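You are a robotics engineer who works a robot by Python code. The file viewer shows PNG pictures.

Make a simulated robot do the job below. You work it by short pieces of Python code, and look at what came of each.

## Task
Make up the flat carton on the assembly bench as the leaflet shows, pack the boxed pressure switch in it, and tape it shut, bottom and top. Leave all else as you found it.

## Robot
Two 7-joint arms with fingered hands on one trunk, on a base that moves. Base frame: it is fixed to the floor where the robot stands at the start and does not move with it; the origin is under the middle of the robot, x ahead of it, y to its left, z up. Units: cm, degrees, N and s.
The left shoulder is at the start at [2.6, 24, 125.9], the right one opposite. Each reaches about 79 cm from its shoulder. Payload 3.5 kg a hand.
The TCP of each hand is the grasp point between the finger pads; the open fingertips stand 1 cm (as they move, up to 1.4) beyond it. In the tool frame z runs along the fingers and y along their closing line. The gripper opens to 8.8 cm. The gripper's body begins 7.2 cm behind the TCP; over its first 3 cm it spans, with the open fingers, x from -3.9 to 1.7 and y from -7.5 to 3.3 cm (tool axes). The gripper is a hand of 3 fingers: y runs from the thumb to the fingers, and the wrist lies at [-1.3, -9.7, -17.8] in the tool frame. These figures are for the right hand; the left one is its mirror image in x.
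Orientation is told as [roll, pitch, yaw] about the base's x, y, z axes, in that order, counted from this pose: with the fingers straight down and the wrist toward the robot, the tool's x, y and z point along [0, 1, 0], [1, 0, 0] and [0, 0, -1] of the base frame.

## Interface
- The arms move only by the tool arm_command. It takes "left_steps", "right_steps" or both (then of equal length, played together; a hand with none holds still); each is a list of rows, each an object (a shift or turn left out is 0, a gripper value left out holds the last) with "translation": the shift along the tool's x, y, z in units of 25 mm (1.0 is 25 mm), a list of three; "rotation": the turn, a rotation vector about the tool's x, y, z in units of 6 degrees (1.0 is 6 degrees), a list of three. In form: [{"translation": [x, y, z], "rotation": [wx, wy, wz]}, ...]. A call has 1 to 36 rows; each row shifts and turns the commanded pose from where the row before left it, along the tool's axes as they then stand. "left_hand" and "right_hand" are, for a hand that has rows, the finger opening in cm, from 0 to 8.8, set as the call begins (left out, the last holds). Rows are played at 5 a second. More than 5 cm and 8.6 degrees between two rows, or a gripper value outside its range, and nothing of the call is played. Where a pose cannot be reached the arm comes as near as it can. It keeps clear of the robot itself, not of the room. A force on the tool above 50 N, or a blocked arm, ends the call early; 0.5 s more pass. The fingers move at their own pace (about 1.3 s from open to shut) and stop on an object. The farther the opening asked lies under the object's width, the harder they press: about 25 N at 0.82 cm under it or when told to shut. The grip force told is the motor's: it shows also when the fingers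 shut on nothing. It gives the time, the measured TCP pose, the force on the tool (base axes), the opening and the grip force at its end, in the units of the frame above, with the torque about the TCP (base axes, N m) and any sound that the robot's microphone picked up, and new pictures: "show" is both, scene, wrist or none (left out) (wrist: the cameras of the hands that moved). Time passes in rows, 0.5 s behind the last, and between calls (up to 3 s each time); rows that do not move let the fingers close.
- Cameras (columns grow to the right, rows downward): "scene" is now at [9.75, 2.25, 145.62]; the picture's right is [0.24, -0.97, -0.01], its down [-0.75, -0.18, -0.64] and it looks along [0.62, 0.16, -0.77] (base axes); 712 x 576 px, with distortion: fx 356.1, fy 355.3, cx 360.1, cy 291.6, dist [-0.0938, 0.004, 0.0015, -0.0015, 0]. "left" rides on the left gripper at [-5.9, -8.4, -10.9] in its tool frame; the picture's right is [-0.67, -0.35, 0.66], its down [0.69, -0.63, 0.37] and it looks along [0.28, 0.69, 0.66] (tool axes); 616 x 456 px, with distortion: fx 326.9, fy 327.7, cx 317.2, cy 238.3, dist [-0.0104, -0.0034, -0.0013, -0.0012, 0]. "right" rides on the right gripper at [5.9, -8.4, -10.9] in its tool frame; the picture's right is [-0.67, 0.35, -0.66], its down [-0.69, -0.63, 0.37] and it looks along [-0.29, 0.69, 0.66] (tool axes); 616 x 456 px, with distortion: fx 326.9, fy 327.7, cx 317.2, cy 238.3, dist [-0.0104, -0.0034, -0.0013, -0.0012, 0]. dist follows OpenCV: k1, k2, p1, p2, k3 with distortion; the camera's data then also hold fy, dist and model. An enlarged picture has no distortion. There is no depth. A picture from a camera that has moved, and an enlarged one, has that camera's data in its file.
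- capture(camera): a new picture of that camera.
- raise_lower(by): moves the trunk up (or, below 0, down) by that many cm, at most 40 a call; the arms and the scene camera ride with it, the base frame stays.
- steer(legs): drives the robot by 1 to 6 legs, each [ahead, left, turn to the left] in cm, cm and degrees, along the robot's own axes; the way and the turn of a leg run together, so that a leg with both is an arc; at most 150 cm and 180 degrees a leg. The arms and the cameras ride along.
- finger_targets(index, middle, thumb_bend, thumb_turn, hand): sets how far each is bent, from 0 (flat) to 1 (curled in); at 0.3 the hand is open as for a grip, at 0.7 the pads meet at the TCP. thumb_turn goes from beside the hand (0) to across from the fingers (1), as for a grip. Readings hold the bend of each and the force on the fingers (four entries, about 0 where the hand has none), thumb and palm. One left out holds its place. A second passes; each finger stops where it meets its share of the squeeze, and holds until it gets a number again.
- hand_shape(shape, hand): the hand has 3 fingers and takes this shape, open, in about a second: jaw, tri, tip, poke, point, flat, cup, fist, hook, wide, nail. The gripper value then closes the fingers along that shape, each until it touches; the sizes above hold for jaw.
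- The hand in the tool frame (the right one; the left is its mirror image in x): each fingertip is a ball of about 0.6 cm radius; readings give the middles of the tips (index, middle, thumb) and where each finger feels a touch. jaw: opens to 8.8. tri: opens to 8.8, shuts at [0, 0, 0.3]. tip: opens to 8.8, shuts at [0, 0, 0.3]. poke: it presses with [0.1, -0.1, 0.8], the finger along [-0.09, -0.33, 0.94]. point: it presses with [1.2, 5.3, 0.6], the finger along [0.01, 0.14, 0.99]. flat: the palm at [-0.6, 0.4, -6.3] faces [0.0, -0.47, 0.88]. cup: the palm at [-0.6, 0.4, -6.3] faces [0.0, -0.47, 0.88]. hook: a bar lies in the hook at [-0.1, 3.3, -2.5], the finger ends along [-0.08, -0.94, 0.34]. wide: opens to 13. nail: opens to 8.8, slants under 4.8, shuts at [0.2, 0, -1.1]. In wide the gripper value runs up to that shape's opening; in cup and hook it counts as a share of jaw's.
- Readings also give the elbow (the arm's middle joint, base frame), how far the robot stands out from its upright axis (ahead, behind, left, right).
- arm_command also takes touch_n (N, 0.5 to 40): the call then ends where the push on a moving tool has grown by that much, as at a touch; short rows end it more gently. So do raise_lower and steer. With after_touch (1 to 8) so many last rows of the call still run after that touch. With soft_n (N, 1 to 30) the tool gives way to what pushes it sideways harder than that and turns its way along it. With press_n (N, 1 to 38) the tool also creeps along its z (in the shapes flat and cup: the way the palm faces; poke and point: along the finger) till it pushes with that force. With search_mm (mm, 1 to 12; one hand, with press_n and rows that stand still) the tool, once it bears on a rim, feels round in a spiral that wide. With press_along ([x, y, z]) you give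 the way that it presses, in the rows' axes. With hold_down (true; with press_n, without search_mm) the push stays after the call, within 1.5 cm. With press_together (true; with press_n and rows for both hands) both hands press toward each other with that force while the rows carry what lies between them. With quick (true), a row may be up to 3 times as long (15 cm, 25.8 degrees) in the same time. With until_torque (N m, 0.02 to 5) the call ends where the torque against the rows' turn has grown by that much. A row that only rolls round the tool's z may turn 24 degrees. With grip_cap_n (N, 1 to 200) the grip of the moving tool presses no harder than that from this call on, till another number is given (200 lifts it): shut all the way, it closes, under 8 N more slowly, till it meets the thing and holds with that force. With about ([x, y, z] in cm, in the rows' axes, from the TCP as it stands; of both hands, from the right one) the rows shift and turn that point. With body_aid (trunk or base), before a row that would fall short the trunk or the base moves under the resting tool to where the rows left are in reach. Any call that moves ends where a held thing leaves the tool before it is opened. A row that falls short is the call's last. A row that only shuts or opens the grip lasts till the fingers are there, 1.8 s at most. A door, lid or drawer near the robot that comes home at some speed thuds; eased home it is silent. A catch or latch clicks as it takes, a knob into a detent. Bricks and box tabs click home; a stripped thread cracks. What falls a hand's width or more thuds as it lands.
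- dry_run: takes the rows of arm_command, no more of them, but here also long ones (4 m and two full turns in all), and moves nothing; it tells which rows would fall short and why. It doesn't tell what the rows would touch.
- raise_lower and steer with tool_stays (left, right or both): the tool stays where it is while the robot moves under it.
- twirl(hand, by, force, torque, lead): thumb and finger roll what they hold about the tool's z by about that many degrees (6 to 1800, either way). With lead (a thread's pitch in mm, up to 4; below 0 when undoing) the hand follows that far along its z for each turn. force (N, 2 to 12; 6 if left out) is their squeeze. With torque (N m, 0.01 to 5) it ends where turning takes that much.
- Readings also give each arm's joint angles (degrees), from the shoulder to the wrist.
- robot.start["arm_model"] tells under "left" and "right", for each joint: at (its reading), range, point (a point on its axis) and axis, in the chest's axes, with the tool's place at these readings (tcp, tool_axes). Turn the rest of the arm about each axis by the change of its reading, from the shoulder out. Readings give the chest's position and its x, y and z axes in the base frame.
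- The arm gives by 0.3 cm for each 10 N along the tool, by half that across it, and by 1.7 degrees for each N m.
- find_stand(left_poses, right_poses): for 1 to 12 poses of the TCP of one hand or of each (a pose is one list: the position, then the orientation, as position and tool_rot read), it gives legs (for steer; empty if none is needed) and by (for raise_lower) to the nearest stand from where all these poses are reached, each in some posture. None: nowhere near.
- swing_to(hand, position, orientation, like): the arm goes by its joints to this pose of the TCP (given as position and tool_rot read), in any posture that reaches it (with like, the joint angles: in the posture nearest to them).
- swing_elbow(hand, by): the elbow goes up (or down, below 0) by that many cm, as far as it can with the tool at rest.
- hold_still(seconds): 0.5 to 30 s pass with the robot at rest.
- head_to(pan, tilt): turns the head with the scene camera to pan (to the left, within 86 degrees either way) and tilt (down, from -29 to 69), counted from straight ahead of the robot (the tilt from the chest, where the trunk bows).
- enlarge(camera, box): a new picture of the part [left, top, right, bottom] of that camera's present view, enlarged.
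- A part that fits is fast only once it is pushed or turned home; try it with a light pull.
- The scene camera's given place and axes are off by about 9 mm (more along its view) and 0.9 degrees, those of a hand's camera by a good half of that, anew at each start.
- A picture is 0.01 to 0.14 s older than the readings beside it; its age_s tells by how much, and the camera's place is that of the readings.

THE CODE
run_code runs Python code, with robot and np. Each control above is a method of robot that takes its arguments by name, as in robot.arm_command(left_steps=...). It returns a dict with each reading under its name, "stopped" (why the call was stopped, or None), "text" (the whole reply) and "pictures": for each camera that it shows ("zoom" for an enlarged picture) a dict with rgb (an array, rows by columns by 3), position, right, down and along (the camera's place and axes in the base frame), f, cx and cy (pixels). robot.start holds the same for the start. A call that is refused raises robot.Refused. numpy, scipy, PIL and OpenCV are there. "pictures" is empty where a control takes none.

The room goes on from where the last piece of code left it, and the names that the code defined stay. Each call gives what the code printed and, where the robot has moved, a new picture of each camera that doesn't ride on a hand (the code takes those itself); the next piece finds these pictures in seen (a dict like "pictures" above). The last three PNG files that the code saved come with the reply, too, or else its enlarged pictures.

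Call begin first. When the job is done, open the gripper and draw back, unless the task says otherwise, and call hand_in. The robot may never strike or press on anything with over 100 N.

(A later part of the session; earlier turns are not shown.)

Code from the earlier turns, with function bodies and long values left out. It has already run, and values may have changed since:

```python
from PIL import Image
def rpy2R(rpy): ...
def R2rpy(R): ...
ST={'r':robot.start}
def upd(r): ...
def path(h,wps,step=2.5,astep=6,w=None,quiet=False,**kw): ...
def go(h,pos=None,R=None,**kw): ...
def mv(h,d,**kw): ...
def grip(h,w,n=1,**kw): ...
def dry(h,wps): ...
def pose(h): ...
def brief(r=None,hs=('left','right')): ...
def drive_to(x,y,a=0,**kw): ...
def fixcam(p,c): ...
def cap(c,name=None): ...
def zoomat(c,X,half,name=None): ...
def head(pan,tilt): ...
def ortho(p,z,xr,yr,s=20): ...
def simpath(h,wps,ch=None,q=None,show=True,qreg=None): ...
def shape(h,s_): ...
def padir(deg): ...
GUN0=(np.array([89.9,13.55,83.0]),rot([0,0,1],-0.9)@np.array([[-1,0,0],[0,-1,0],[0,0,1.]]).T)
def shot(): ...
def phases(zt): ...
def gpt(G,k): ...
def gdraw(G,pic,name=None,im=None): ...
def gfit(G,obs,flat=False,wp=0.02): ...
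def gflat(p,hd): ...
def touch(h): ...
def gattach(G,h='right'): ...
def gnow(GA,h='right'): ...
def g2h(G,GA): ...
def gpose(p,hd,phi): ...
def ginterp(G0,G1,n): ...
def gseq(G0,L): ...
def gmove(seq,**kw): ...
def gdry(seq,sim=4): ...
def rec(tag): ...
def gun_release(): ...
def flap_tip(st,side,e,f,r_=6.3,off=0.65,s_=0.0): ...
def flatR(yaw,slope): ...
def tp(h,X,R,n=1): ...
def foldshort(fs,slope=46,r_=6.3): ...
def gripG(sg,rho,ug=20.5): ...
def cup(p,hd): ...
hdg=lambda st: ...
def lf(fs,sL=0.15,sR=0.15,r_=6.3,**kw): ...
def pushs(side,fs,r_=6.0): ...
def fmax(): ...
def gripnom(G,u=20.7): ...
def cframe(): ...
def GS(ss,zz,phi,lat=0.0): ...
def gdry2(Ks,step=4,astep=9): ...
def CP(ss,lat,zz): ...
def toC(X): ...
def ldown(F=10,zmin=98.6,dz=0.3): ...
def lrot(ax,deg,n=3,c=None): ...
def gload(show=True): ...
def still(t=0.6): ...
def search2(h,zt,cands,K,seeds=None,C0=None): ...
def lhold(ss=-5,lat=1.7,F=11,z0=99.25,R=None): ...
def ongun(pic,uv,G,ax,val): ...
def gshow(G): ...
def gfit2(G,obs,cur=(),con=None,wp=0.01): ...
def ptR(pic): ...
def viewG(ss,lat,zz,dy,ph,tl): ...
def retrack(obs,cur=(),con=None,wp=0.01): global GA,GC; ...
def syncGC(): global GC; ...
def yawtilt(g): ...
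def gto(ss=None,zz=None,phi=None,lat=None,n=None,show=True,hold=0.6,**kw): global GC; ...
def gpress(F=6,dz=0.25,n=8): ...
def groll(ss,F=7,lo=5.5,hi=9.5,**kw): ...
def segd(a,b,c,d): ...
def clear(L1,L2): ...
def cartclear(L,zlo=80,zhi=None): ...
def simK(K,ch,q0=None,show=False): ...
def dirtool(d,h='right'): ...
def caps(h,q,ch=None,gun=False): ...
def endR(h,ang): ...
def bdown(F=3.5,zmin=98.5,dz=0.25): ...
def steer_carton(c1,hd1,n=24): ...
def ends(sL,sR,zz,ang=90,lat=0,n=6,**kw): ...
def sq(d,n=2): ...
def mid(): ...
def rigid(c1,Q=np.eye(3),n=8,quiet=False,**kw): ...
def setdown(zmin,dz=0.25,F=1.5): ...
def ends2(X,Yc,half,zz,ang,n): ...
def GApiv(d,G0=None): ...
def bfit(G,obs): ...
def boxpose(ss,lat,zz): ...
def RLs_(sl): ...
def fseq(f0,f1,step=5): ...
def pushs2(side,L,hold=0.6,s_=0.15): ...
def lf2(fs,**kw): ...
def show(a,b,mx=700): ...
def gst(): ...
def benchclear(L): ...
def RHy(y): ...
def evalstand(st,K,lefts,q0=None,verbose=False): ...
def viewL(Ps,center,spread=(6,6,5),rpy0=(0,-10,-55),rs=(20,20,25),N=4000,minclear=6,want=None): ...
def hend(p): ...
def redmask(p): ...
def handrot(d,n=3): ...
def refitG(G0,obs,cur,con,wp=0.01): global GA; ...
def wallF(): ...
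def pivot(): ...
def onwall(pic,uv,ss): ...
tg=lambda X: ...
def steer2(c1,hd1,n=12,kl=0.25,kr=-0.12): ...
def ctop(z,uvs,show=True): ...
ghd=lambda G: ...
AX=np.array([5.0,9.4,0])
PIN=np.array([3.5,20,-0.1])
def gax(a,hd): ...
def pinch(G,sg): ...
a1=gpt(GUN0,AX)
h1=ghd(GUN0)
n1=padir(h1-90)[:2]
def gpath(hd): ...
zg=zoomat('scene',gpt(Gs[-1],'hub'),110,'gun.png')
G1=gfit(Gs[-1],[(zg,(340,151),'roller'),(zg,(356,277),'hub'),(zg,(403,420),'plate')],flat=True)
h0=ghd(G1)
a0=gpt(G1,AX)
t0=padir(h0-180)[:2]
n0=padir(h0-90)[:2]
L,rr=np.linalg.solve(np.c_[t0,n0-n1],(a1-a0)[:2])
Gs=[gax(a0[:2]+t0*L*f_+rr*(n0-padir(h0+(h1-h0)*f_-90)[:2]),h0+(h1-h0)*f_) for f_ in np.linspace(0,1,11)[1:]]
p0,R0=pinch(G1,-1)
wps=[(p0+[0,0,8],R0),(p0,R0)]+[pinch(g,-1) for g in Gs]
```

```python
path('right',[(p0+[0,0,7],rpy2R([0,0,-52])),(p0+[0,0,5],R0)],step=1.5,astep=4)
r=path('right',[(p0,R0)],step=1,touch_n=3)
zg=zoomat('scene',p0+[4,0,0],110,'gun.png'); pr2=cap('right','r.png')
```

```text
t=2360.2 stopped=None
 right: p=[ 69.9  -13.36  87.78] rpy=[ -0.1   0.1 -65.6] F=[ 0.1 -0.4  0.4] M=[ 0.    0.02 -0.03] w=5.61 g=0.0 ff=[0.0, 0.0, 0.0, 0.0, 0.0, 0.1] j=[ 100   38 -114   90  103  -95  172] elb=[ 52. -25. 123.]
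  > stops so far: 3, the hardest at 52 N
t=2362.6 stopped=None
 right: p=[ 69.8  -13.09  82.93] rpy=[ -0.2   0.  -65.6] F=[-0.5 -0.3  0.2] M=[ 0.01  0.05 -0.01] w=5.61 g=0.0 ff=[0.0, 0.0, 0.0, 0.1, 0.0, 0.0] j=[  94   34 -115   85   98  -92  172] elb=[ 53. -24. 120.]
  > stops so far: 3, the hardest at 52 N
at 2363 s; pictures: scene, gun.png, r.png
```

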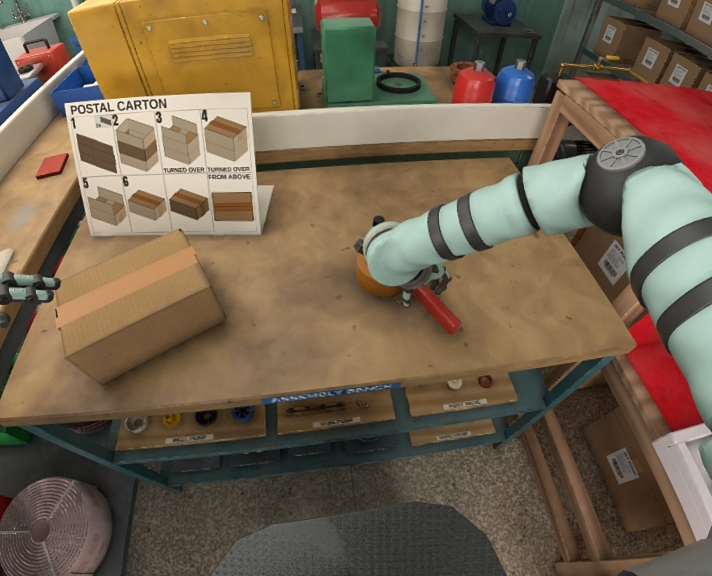

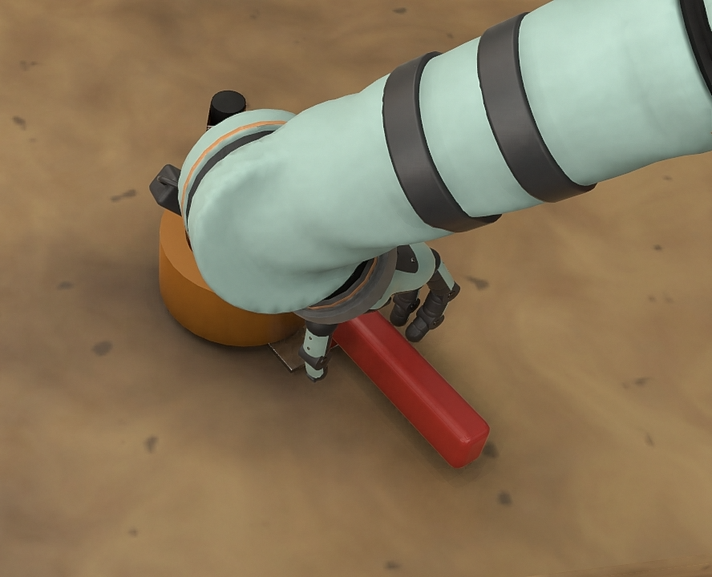

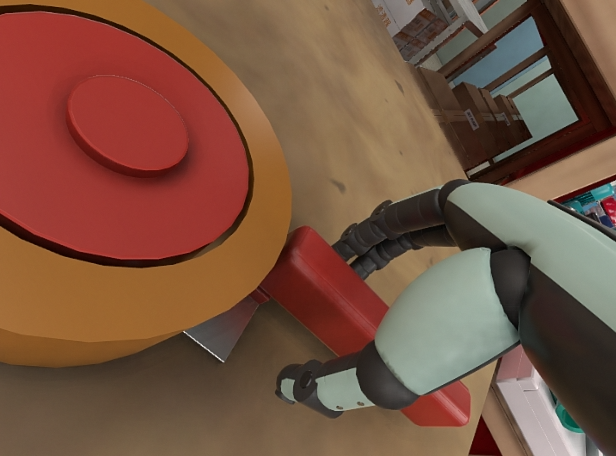

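```python
grip('right',0,n=5)
path('right',[pinch(g,-1) for g in Gs[:7]],step=0.7,astep=2.5)
zg=zoomat('scene',gpt(Gs[6],'hub'),110,'gun.png'); gdraw(Gs[6],zg,'d.png'); pr2=cap('right'); gdraw(Gs[6],pr2,'r.png')
```

```text
t=2365.9 stopped=None
 right: p=[ 69.84 -13.09  83.  ] rpy=[ -0.2  -0.1 -65.7] F=[0.9 1.  0.1] M=[ 0.03 -0.06  0.03] w=1.77 g=24.9 ff=[16.8, 5.2, 0.0, 0.0, 21.8, 0.1] j=[  94   34 -115   85   98  -92  172] elb=[ 53. -24. 119.]
  > stops so far: 3, the hardest at 52 N
t=2370.5 stopped=None
 right: p=[ 82.29 -10.6   82.73] rpy=[ -0.   -0.1 -20.3] F=[-0.7 -1.6  1.8] M=[-0.02 -0.01  0.07] w=1.73 g=25.2 ff=[14.7, 7.8, 0.0, 0.0, 23.0, 0.0] j=[  87   32 -106   61   74  -58  107] elb=[ 52. -23. 115.]
  > stops so far: 3, the hardest at 52 N
at 2371 s; pictures: scene, gun.png, d.png, r.png
```

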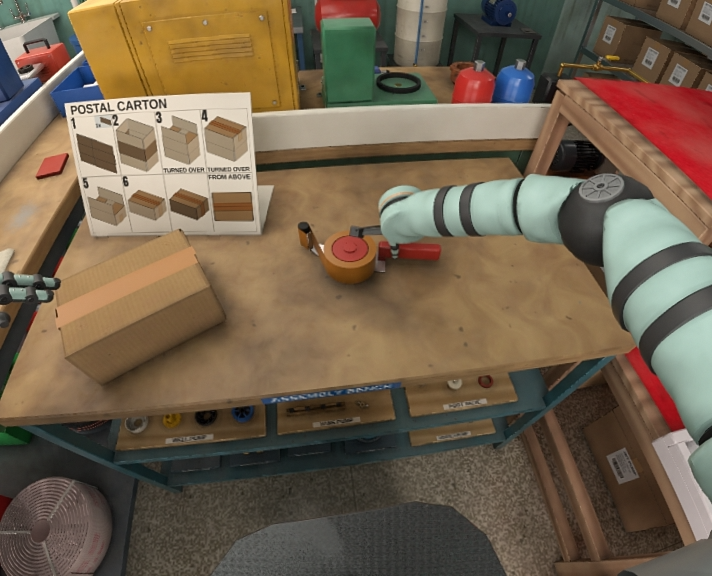

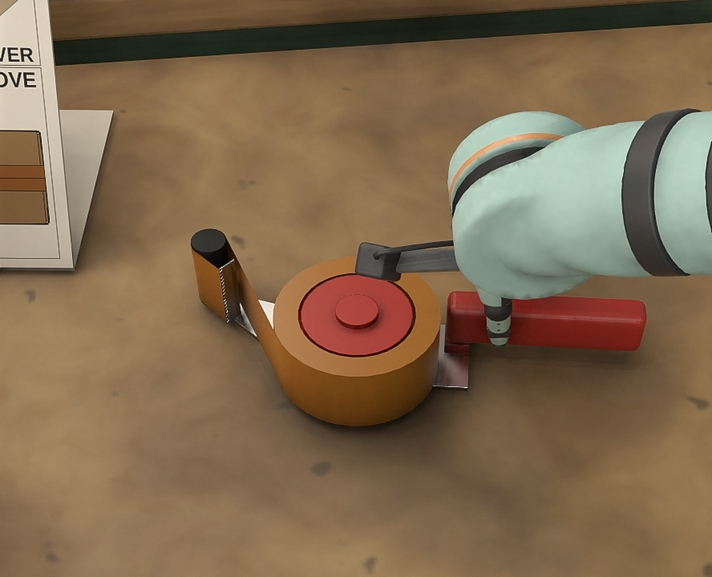

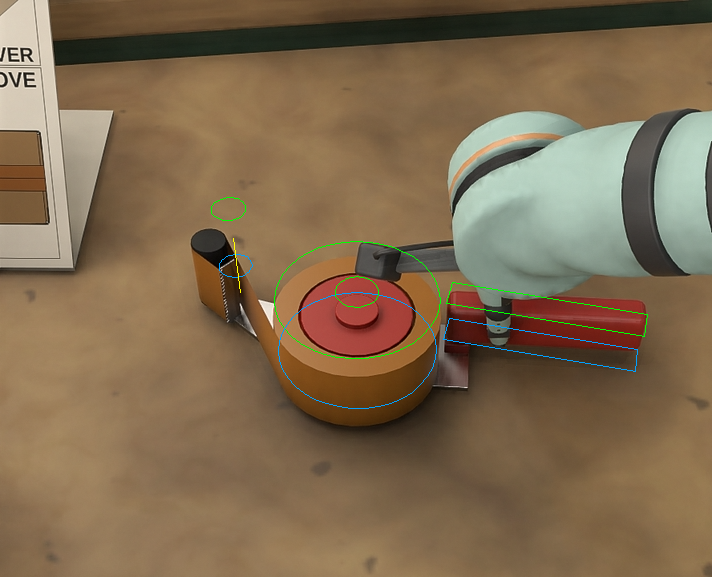

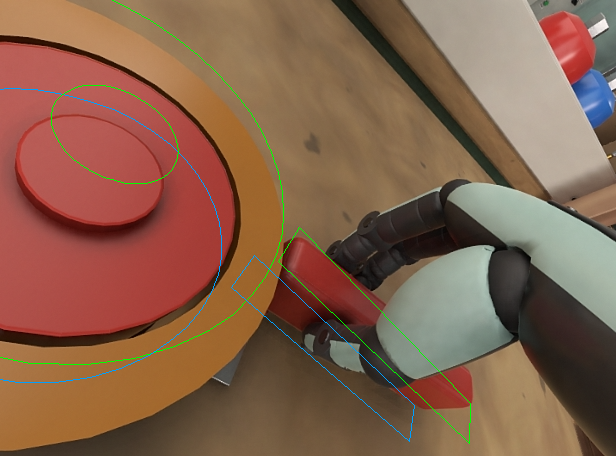

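```python
G2=gfit(Gs[6],[(zg,(209,240),'roller'),(zg,(356,310),'hub'),(zg,(468,387),'plate')],flat=True); print(ghd(G2))
Gt=gflat(GUN0[0][:2],ghd(GUN0)-3); Gt=(Gt[0]+gpt(GUN0,PIN)-gpt(Gt,PIN),Gt[1])
Q=Gt[1]@G2[1].T; p,R=pose('right'); pe=Gt[0]+Q@(p-G2[0]); pe[2]=82.9; print(pe,R2rpy(Q@R))
path('right',[(pe,Q@R)],step=0.6,astep=2)
zg=zoomat('scene',gpt(GUN0,'hub'),110,'gun.png'); gdraw(GUN0,zg,'d.png')
```

```text
gun [89.62  8.34 83.  ] [[-0.979, 0.202, 0.0], [-0.202, -0.979, 0.0], [0.0, 0.0, 1.0]] res [0.08 0.23 0.16] d [-2.97  1.44  0.   -0.    0.    8.63]
258.3285398340048
[86.23 -6.44 82.9 ] [  0.    -0.1  -12.53]
t=2373.4 stopped=None
 right: p=[86.2  -6.38 82.89] rpy=[  0.2  -0.3 -12.3] F=[-0.1  0.9 -2. ] M=[-0.01 -0.03  0.05] w=1.7 g=24.9 ff=[14.8, 6.2, 0.0, 0.1, 21.3, 0.0] j=[  85   20 -100   39   80  -50   83] elb=[ 53. -18. 112.]
  > stops so far: 3, the hardest at 52 N
at 2373 s; pictures: scene, gun.png, d.png
```

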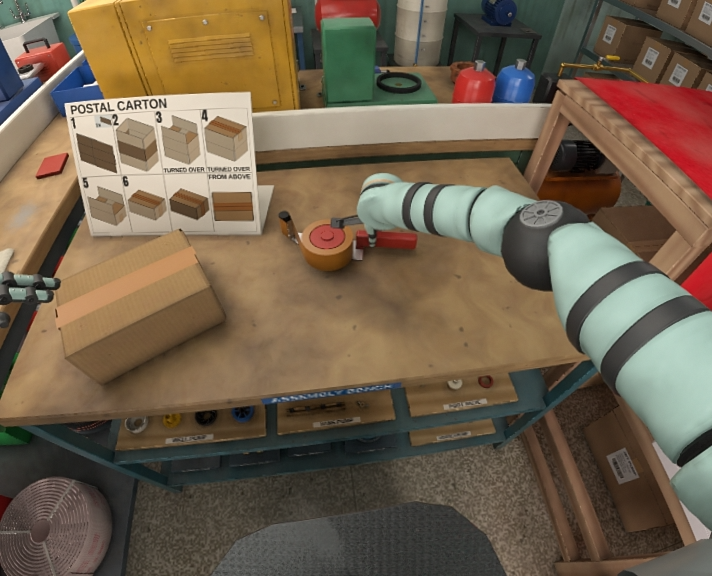

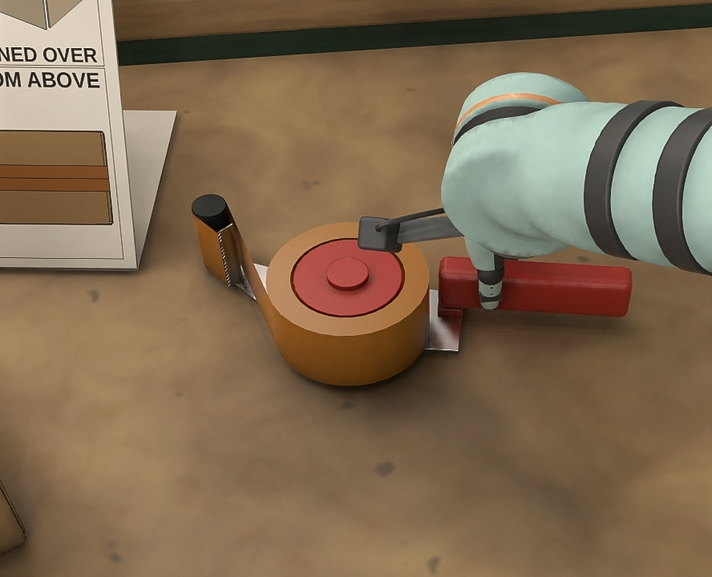

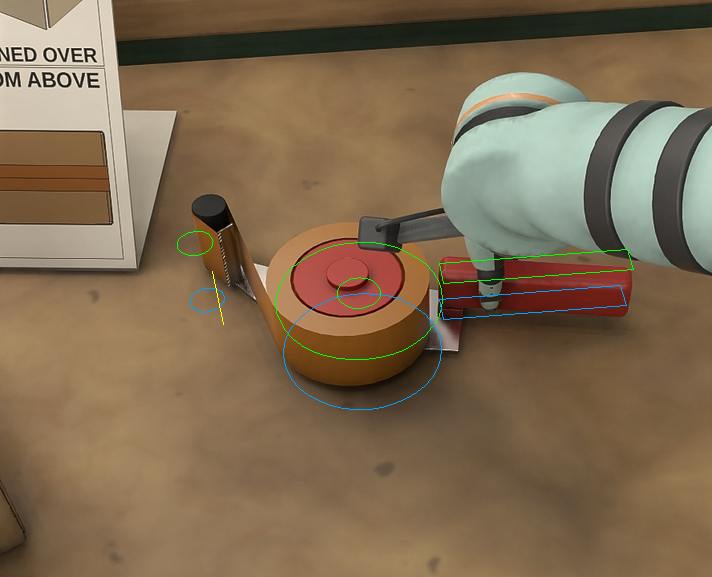

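```python
path('right',[([86.0,-6.6,82.8],rpy2R([0,0,-3.5]))],step=0.5,astep=1.5)
grip('right',5.5,n=4,quiet=True); mv('right',[-1,0,7],step=1,quiet=True); go('right',[68,-16,102],rpy2R([0,0,10]))
zg=zoomat('scene',gpt(GUN0,'hub'),110,'gun.png'); gdraw(GUN0,zg,'d.png')
```

```text
t=2375.4 stopped=None
 right: p=[86.05 -6.74 82.97] rpy=[-0.1 -0.1 -3.7] F=[ 0.4 -1.1 -1.7] M=[-0.05 -0.01 -0.05] w=1.76 g=25.0 ff=[17.0, 5.4, 0.1, 0.0, 21.5, 0.0] j=[ 84  23 -99  42  80 -45  72] elb=[ 53. -19. 112.]
  > stops so far: 3, the hardest at 52 N
t=2382.7 stopped=None
 right: p=[ 68.03 -16.13 102.03] rpy=[ 0.2  0.1 10.2] F=[-0.1  0.2  0.7] M=[0.03 0.   0.  ] w=5.38 g=0.1 ff=[0.0, 0.0, 0.1, 0.0, 0.0, 0.0] j=[ 105   77 -102  117   80  -56   81] elb=[ 41. -40. 129.]
  > stops so far: 3, the hardest at 52 N
at 2383 s; pictures: scene, gun.png, d.png
```

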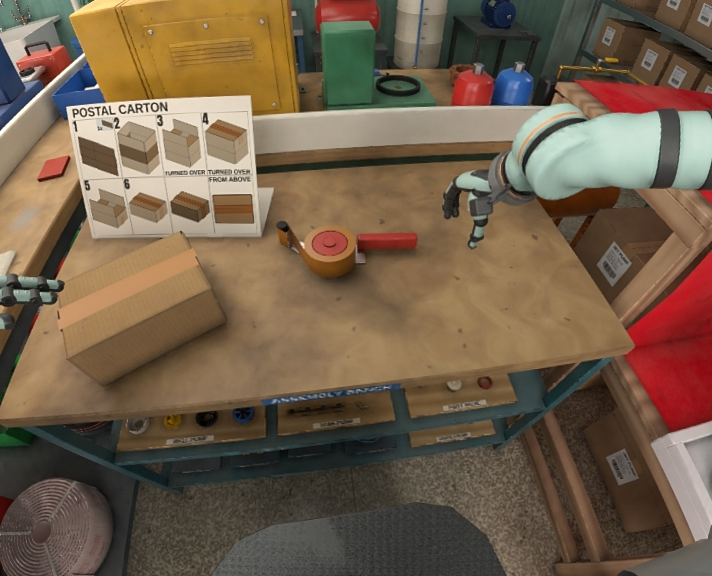

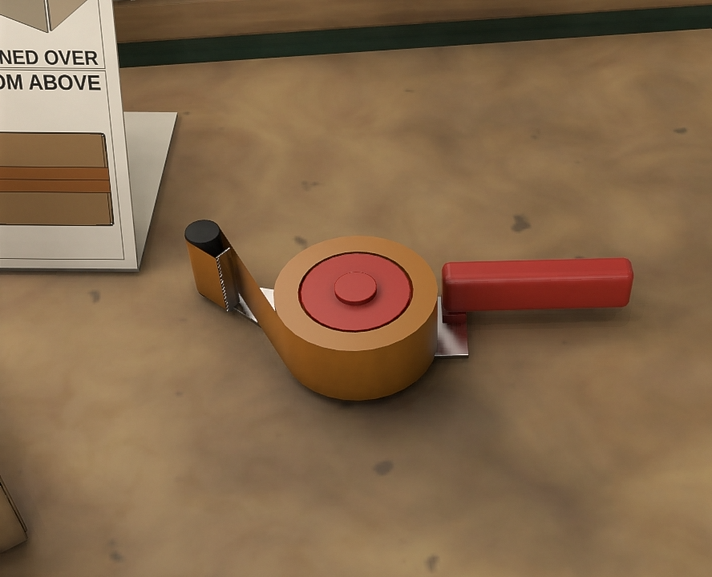

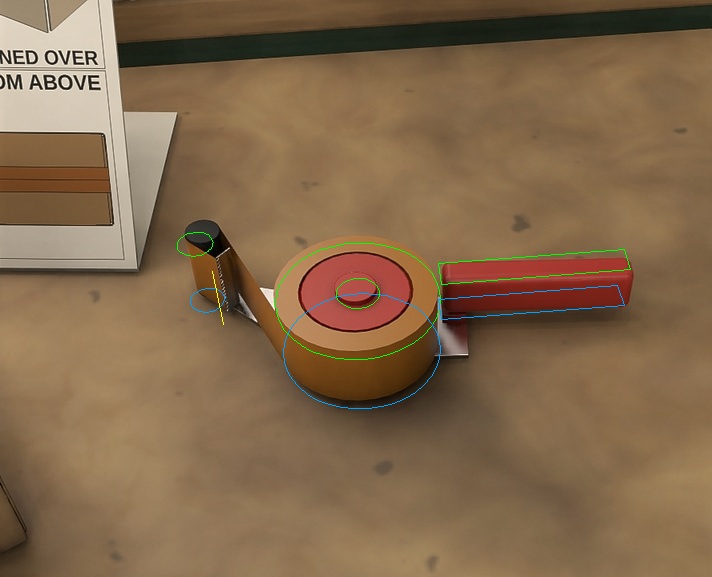

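```python
Gf=gfit(GUN0,[(zg,(203,231),'roller'),(zg,(355,286),'hub'),(zg,(468,355),'plate')],flat=True); print(ghd(Gf),Gf[0]-GUN0[0])
go('right',[56,-22,106],rpy2R([0,0,15]),w=8.8,quiet=True)
mv('left',[2,-4,0],quiet=True); shape('left','jaw'); 
upd(robot.raise_lower(by=8)); drive_to(3,12,0); head(0,42); brief()
ps=cap('scene','now.png'); p0_=robot.start['pictures']['scene']; Image.fromarray(np.array(p0_['rgb'],np.uint8)).save('start.png')
```

```text
gun [91.27 13.01 83.  ] [[-0.995, 0.095, 0.0], [-0.095, -0.995, 0.0], [0.0, 0.0, 1.0]] res [0.1  0.27 0.16] d [ 1.37 -0.54  0.   -0.    0.   -4.57]
264.5315057667189 [ 1.37 -0.54  0.  ]
base (array([ 3.05, 12.58]), -0.09999999999999964) None
t=2390.9 stopped=None
 left: p=[ 38.39  41.55 117.83] rpy=[  0.1   1.7 -57.1] F=[-0.5 -0.2 -0.8] M=[0.03 0.01 0.  ] w=8.56 g=0.0 ff=[0.0, 0.1, 0.0, 0.0, 0.0, 0.0] j=[ 35 107 -23 125 142 -65  -8] elb=[ 10.  65. 136.]
 right: p=[ 42.27 -15.29 113.99] rpy=[-0.  -0.3 14.5] F=[ 0.9 -0.6 -0.2] M=[-0.   -0.01 -0.03] w=8.3 g=0.1 ff=[0.0, 0.0, 0.0, 0.0, 0.0, 0.1] j=[ 70 101 -62 136  93 -64  66] elb=[ 14. -40. 135.]
  > stops so far: 3, the hardest at 52 N
at 2391 s; pictures: scene, now.png, start.png
```

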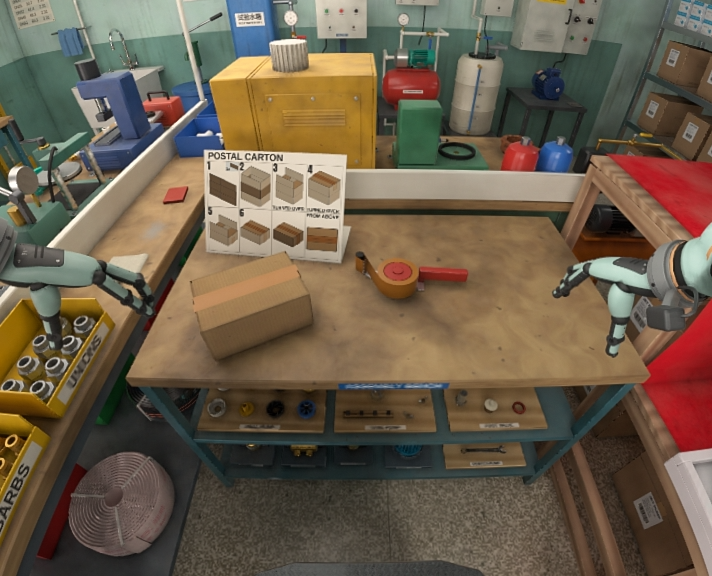

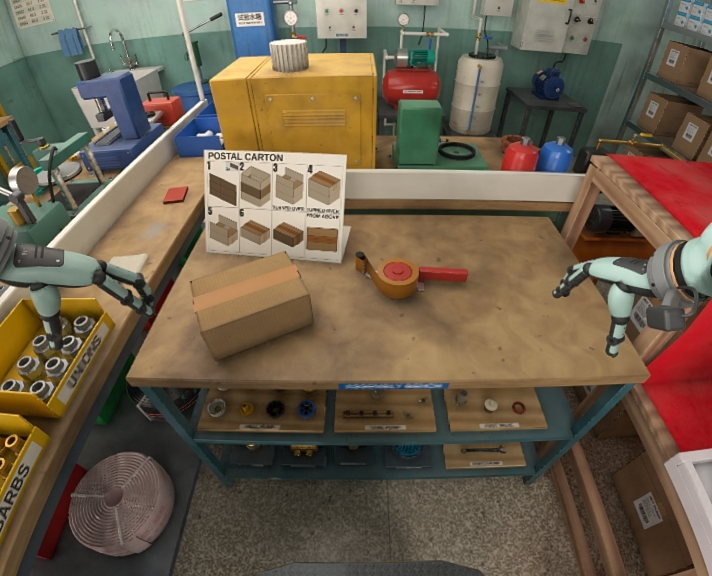

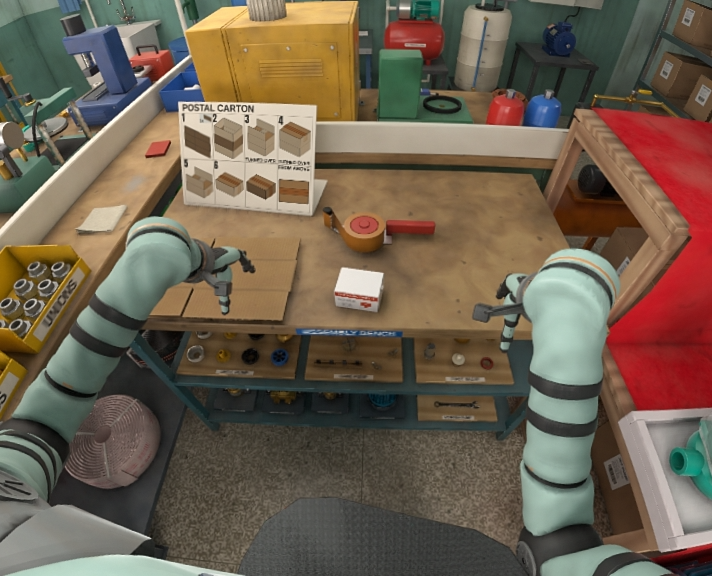

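```python
still(5); ps=cap('scene'); pst=fixcam(robot.start['pictures']['scene'],'scene')
a=ortho(pst,82,(25,120),(-55,100),4.6); b=ortho(ps,82,(25,120),(-55,100),4.6); Image.fromarray(np.concatenate([a,b],0)).save('cmp.png')
z=zoomat('scene',CP(0,0,86),90,'j1.png'); print(ST['r']['text'][-400:])
```

```text
[70.0, 100.7, -62.1, 136.2, 93.0, -63.9, 66.1]
right_elbow: [21.36, -36.29, 135.44]
trunk travel left (down, up): [-33.7, 11.7]
robot x, y, heading: [0.51, 12.94, 11.4]
stands out: [45.7, 26.4, 60.0, 59.5]
chest position: [-0.99, 12.32, 126.2]
chest axes: [[0.9793, 0.1987, -0.0392], [-0.1988, 0.98, -0.0001], [0.0384, 0.0079, 0.9992]]
head pan, tilt: [0.1, 42.1]
stops so far: 3, the hardest at 52 N
at 2396 s; pictures: scene, cmp.png, j1.png
```

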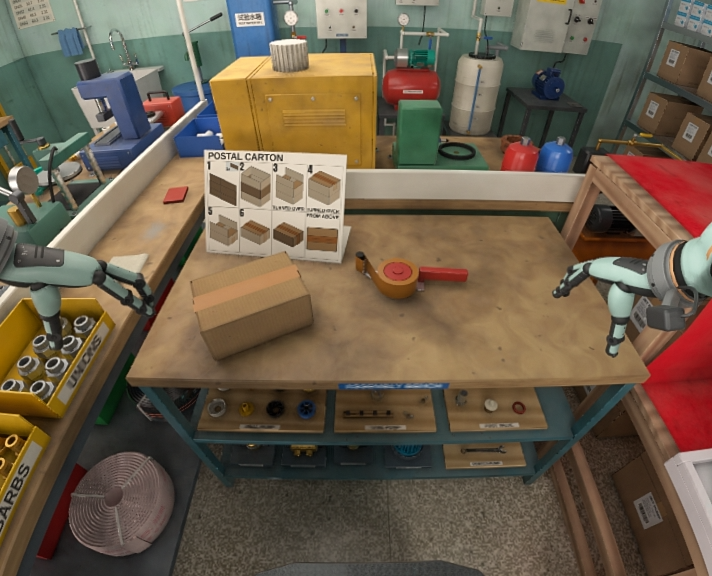

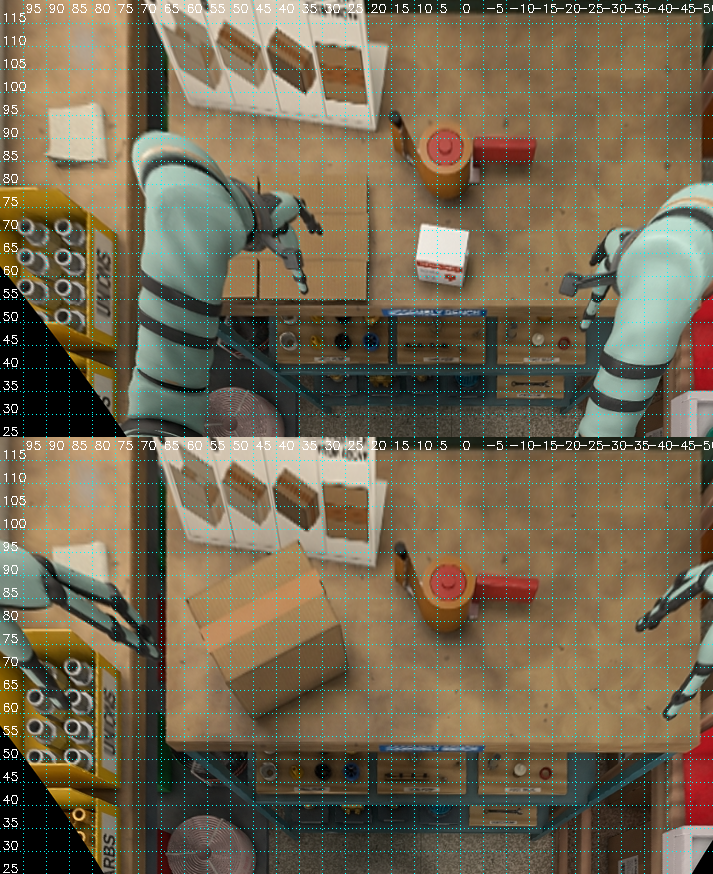

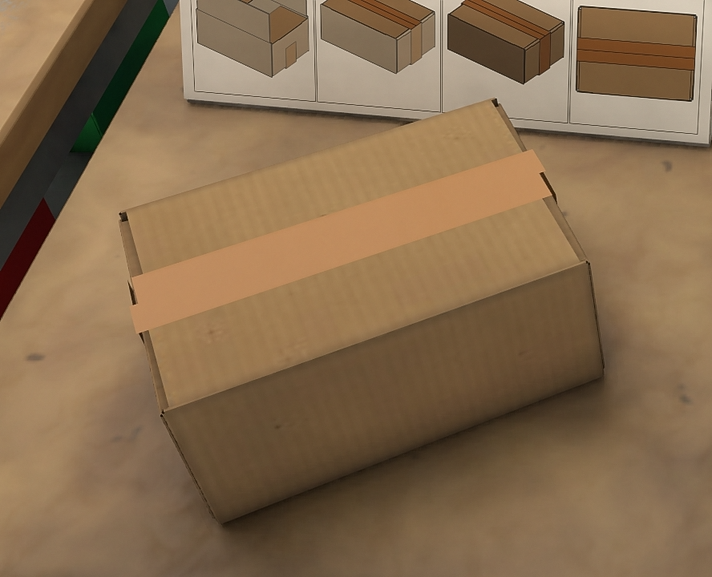

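Request:
hand_in()

```text
Handed in.
```

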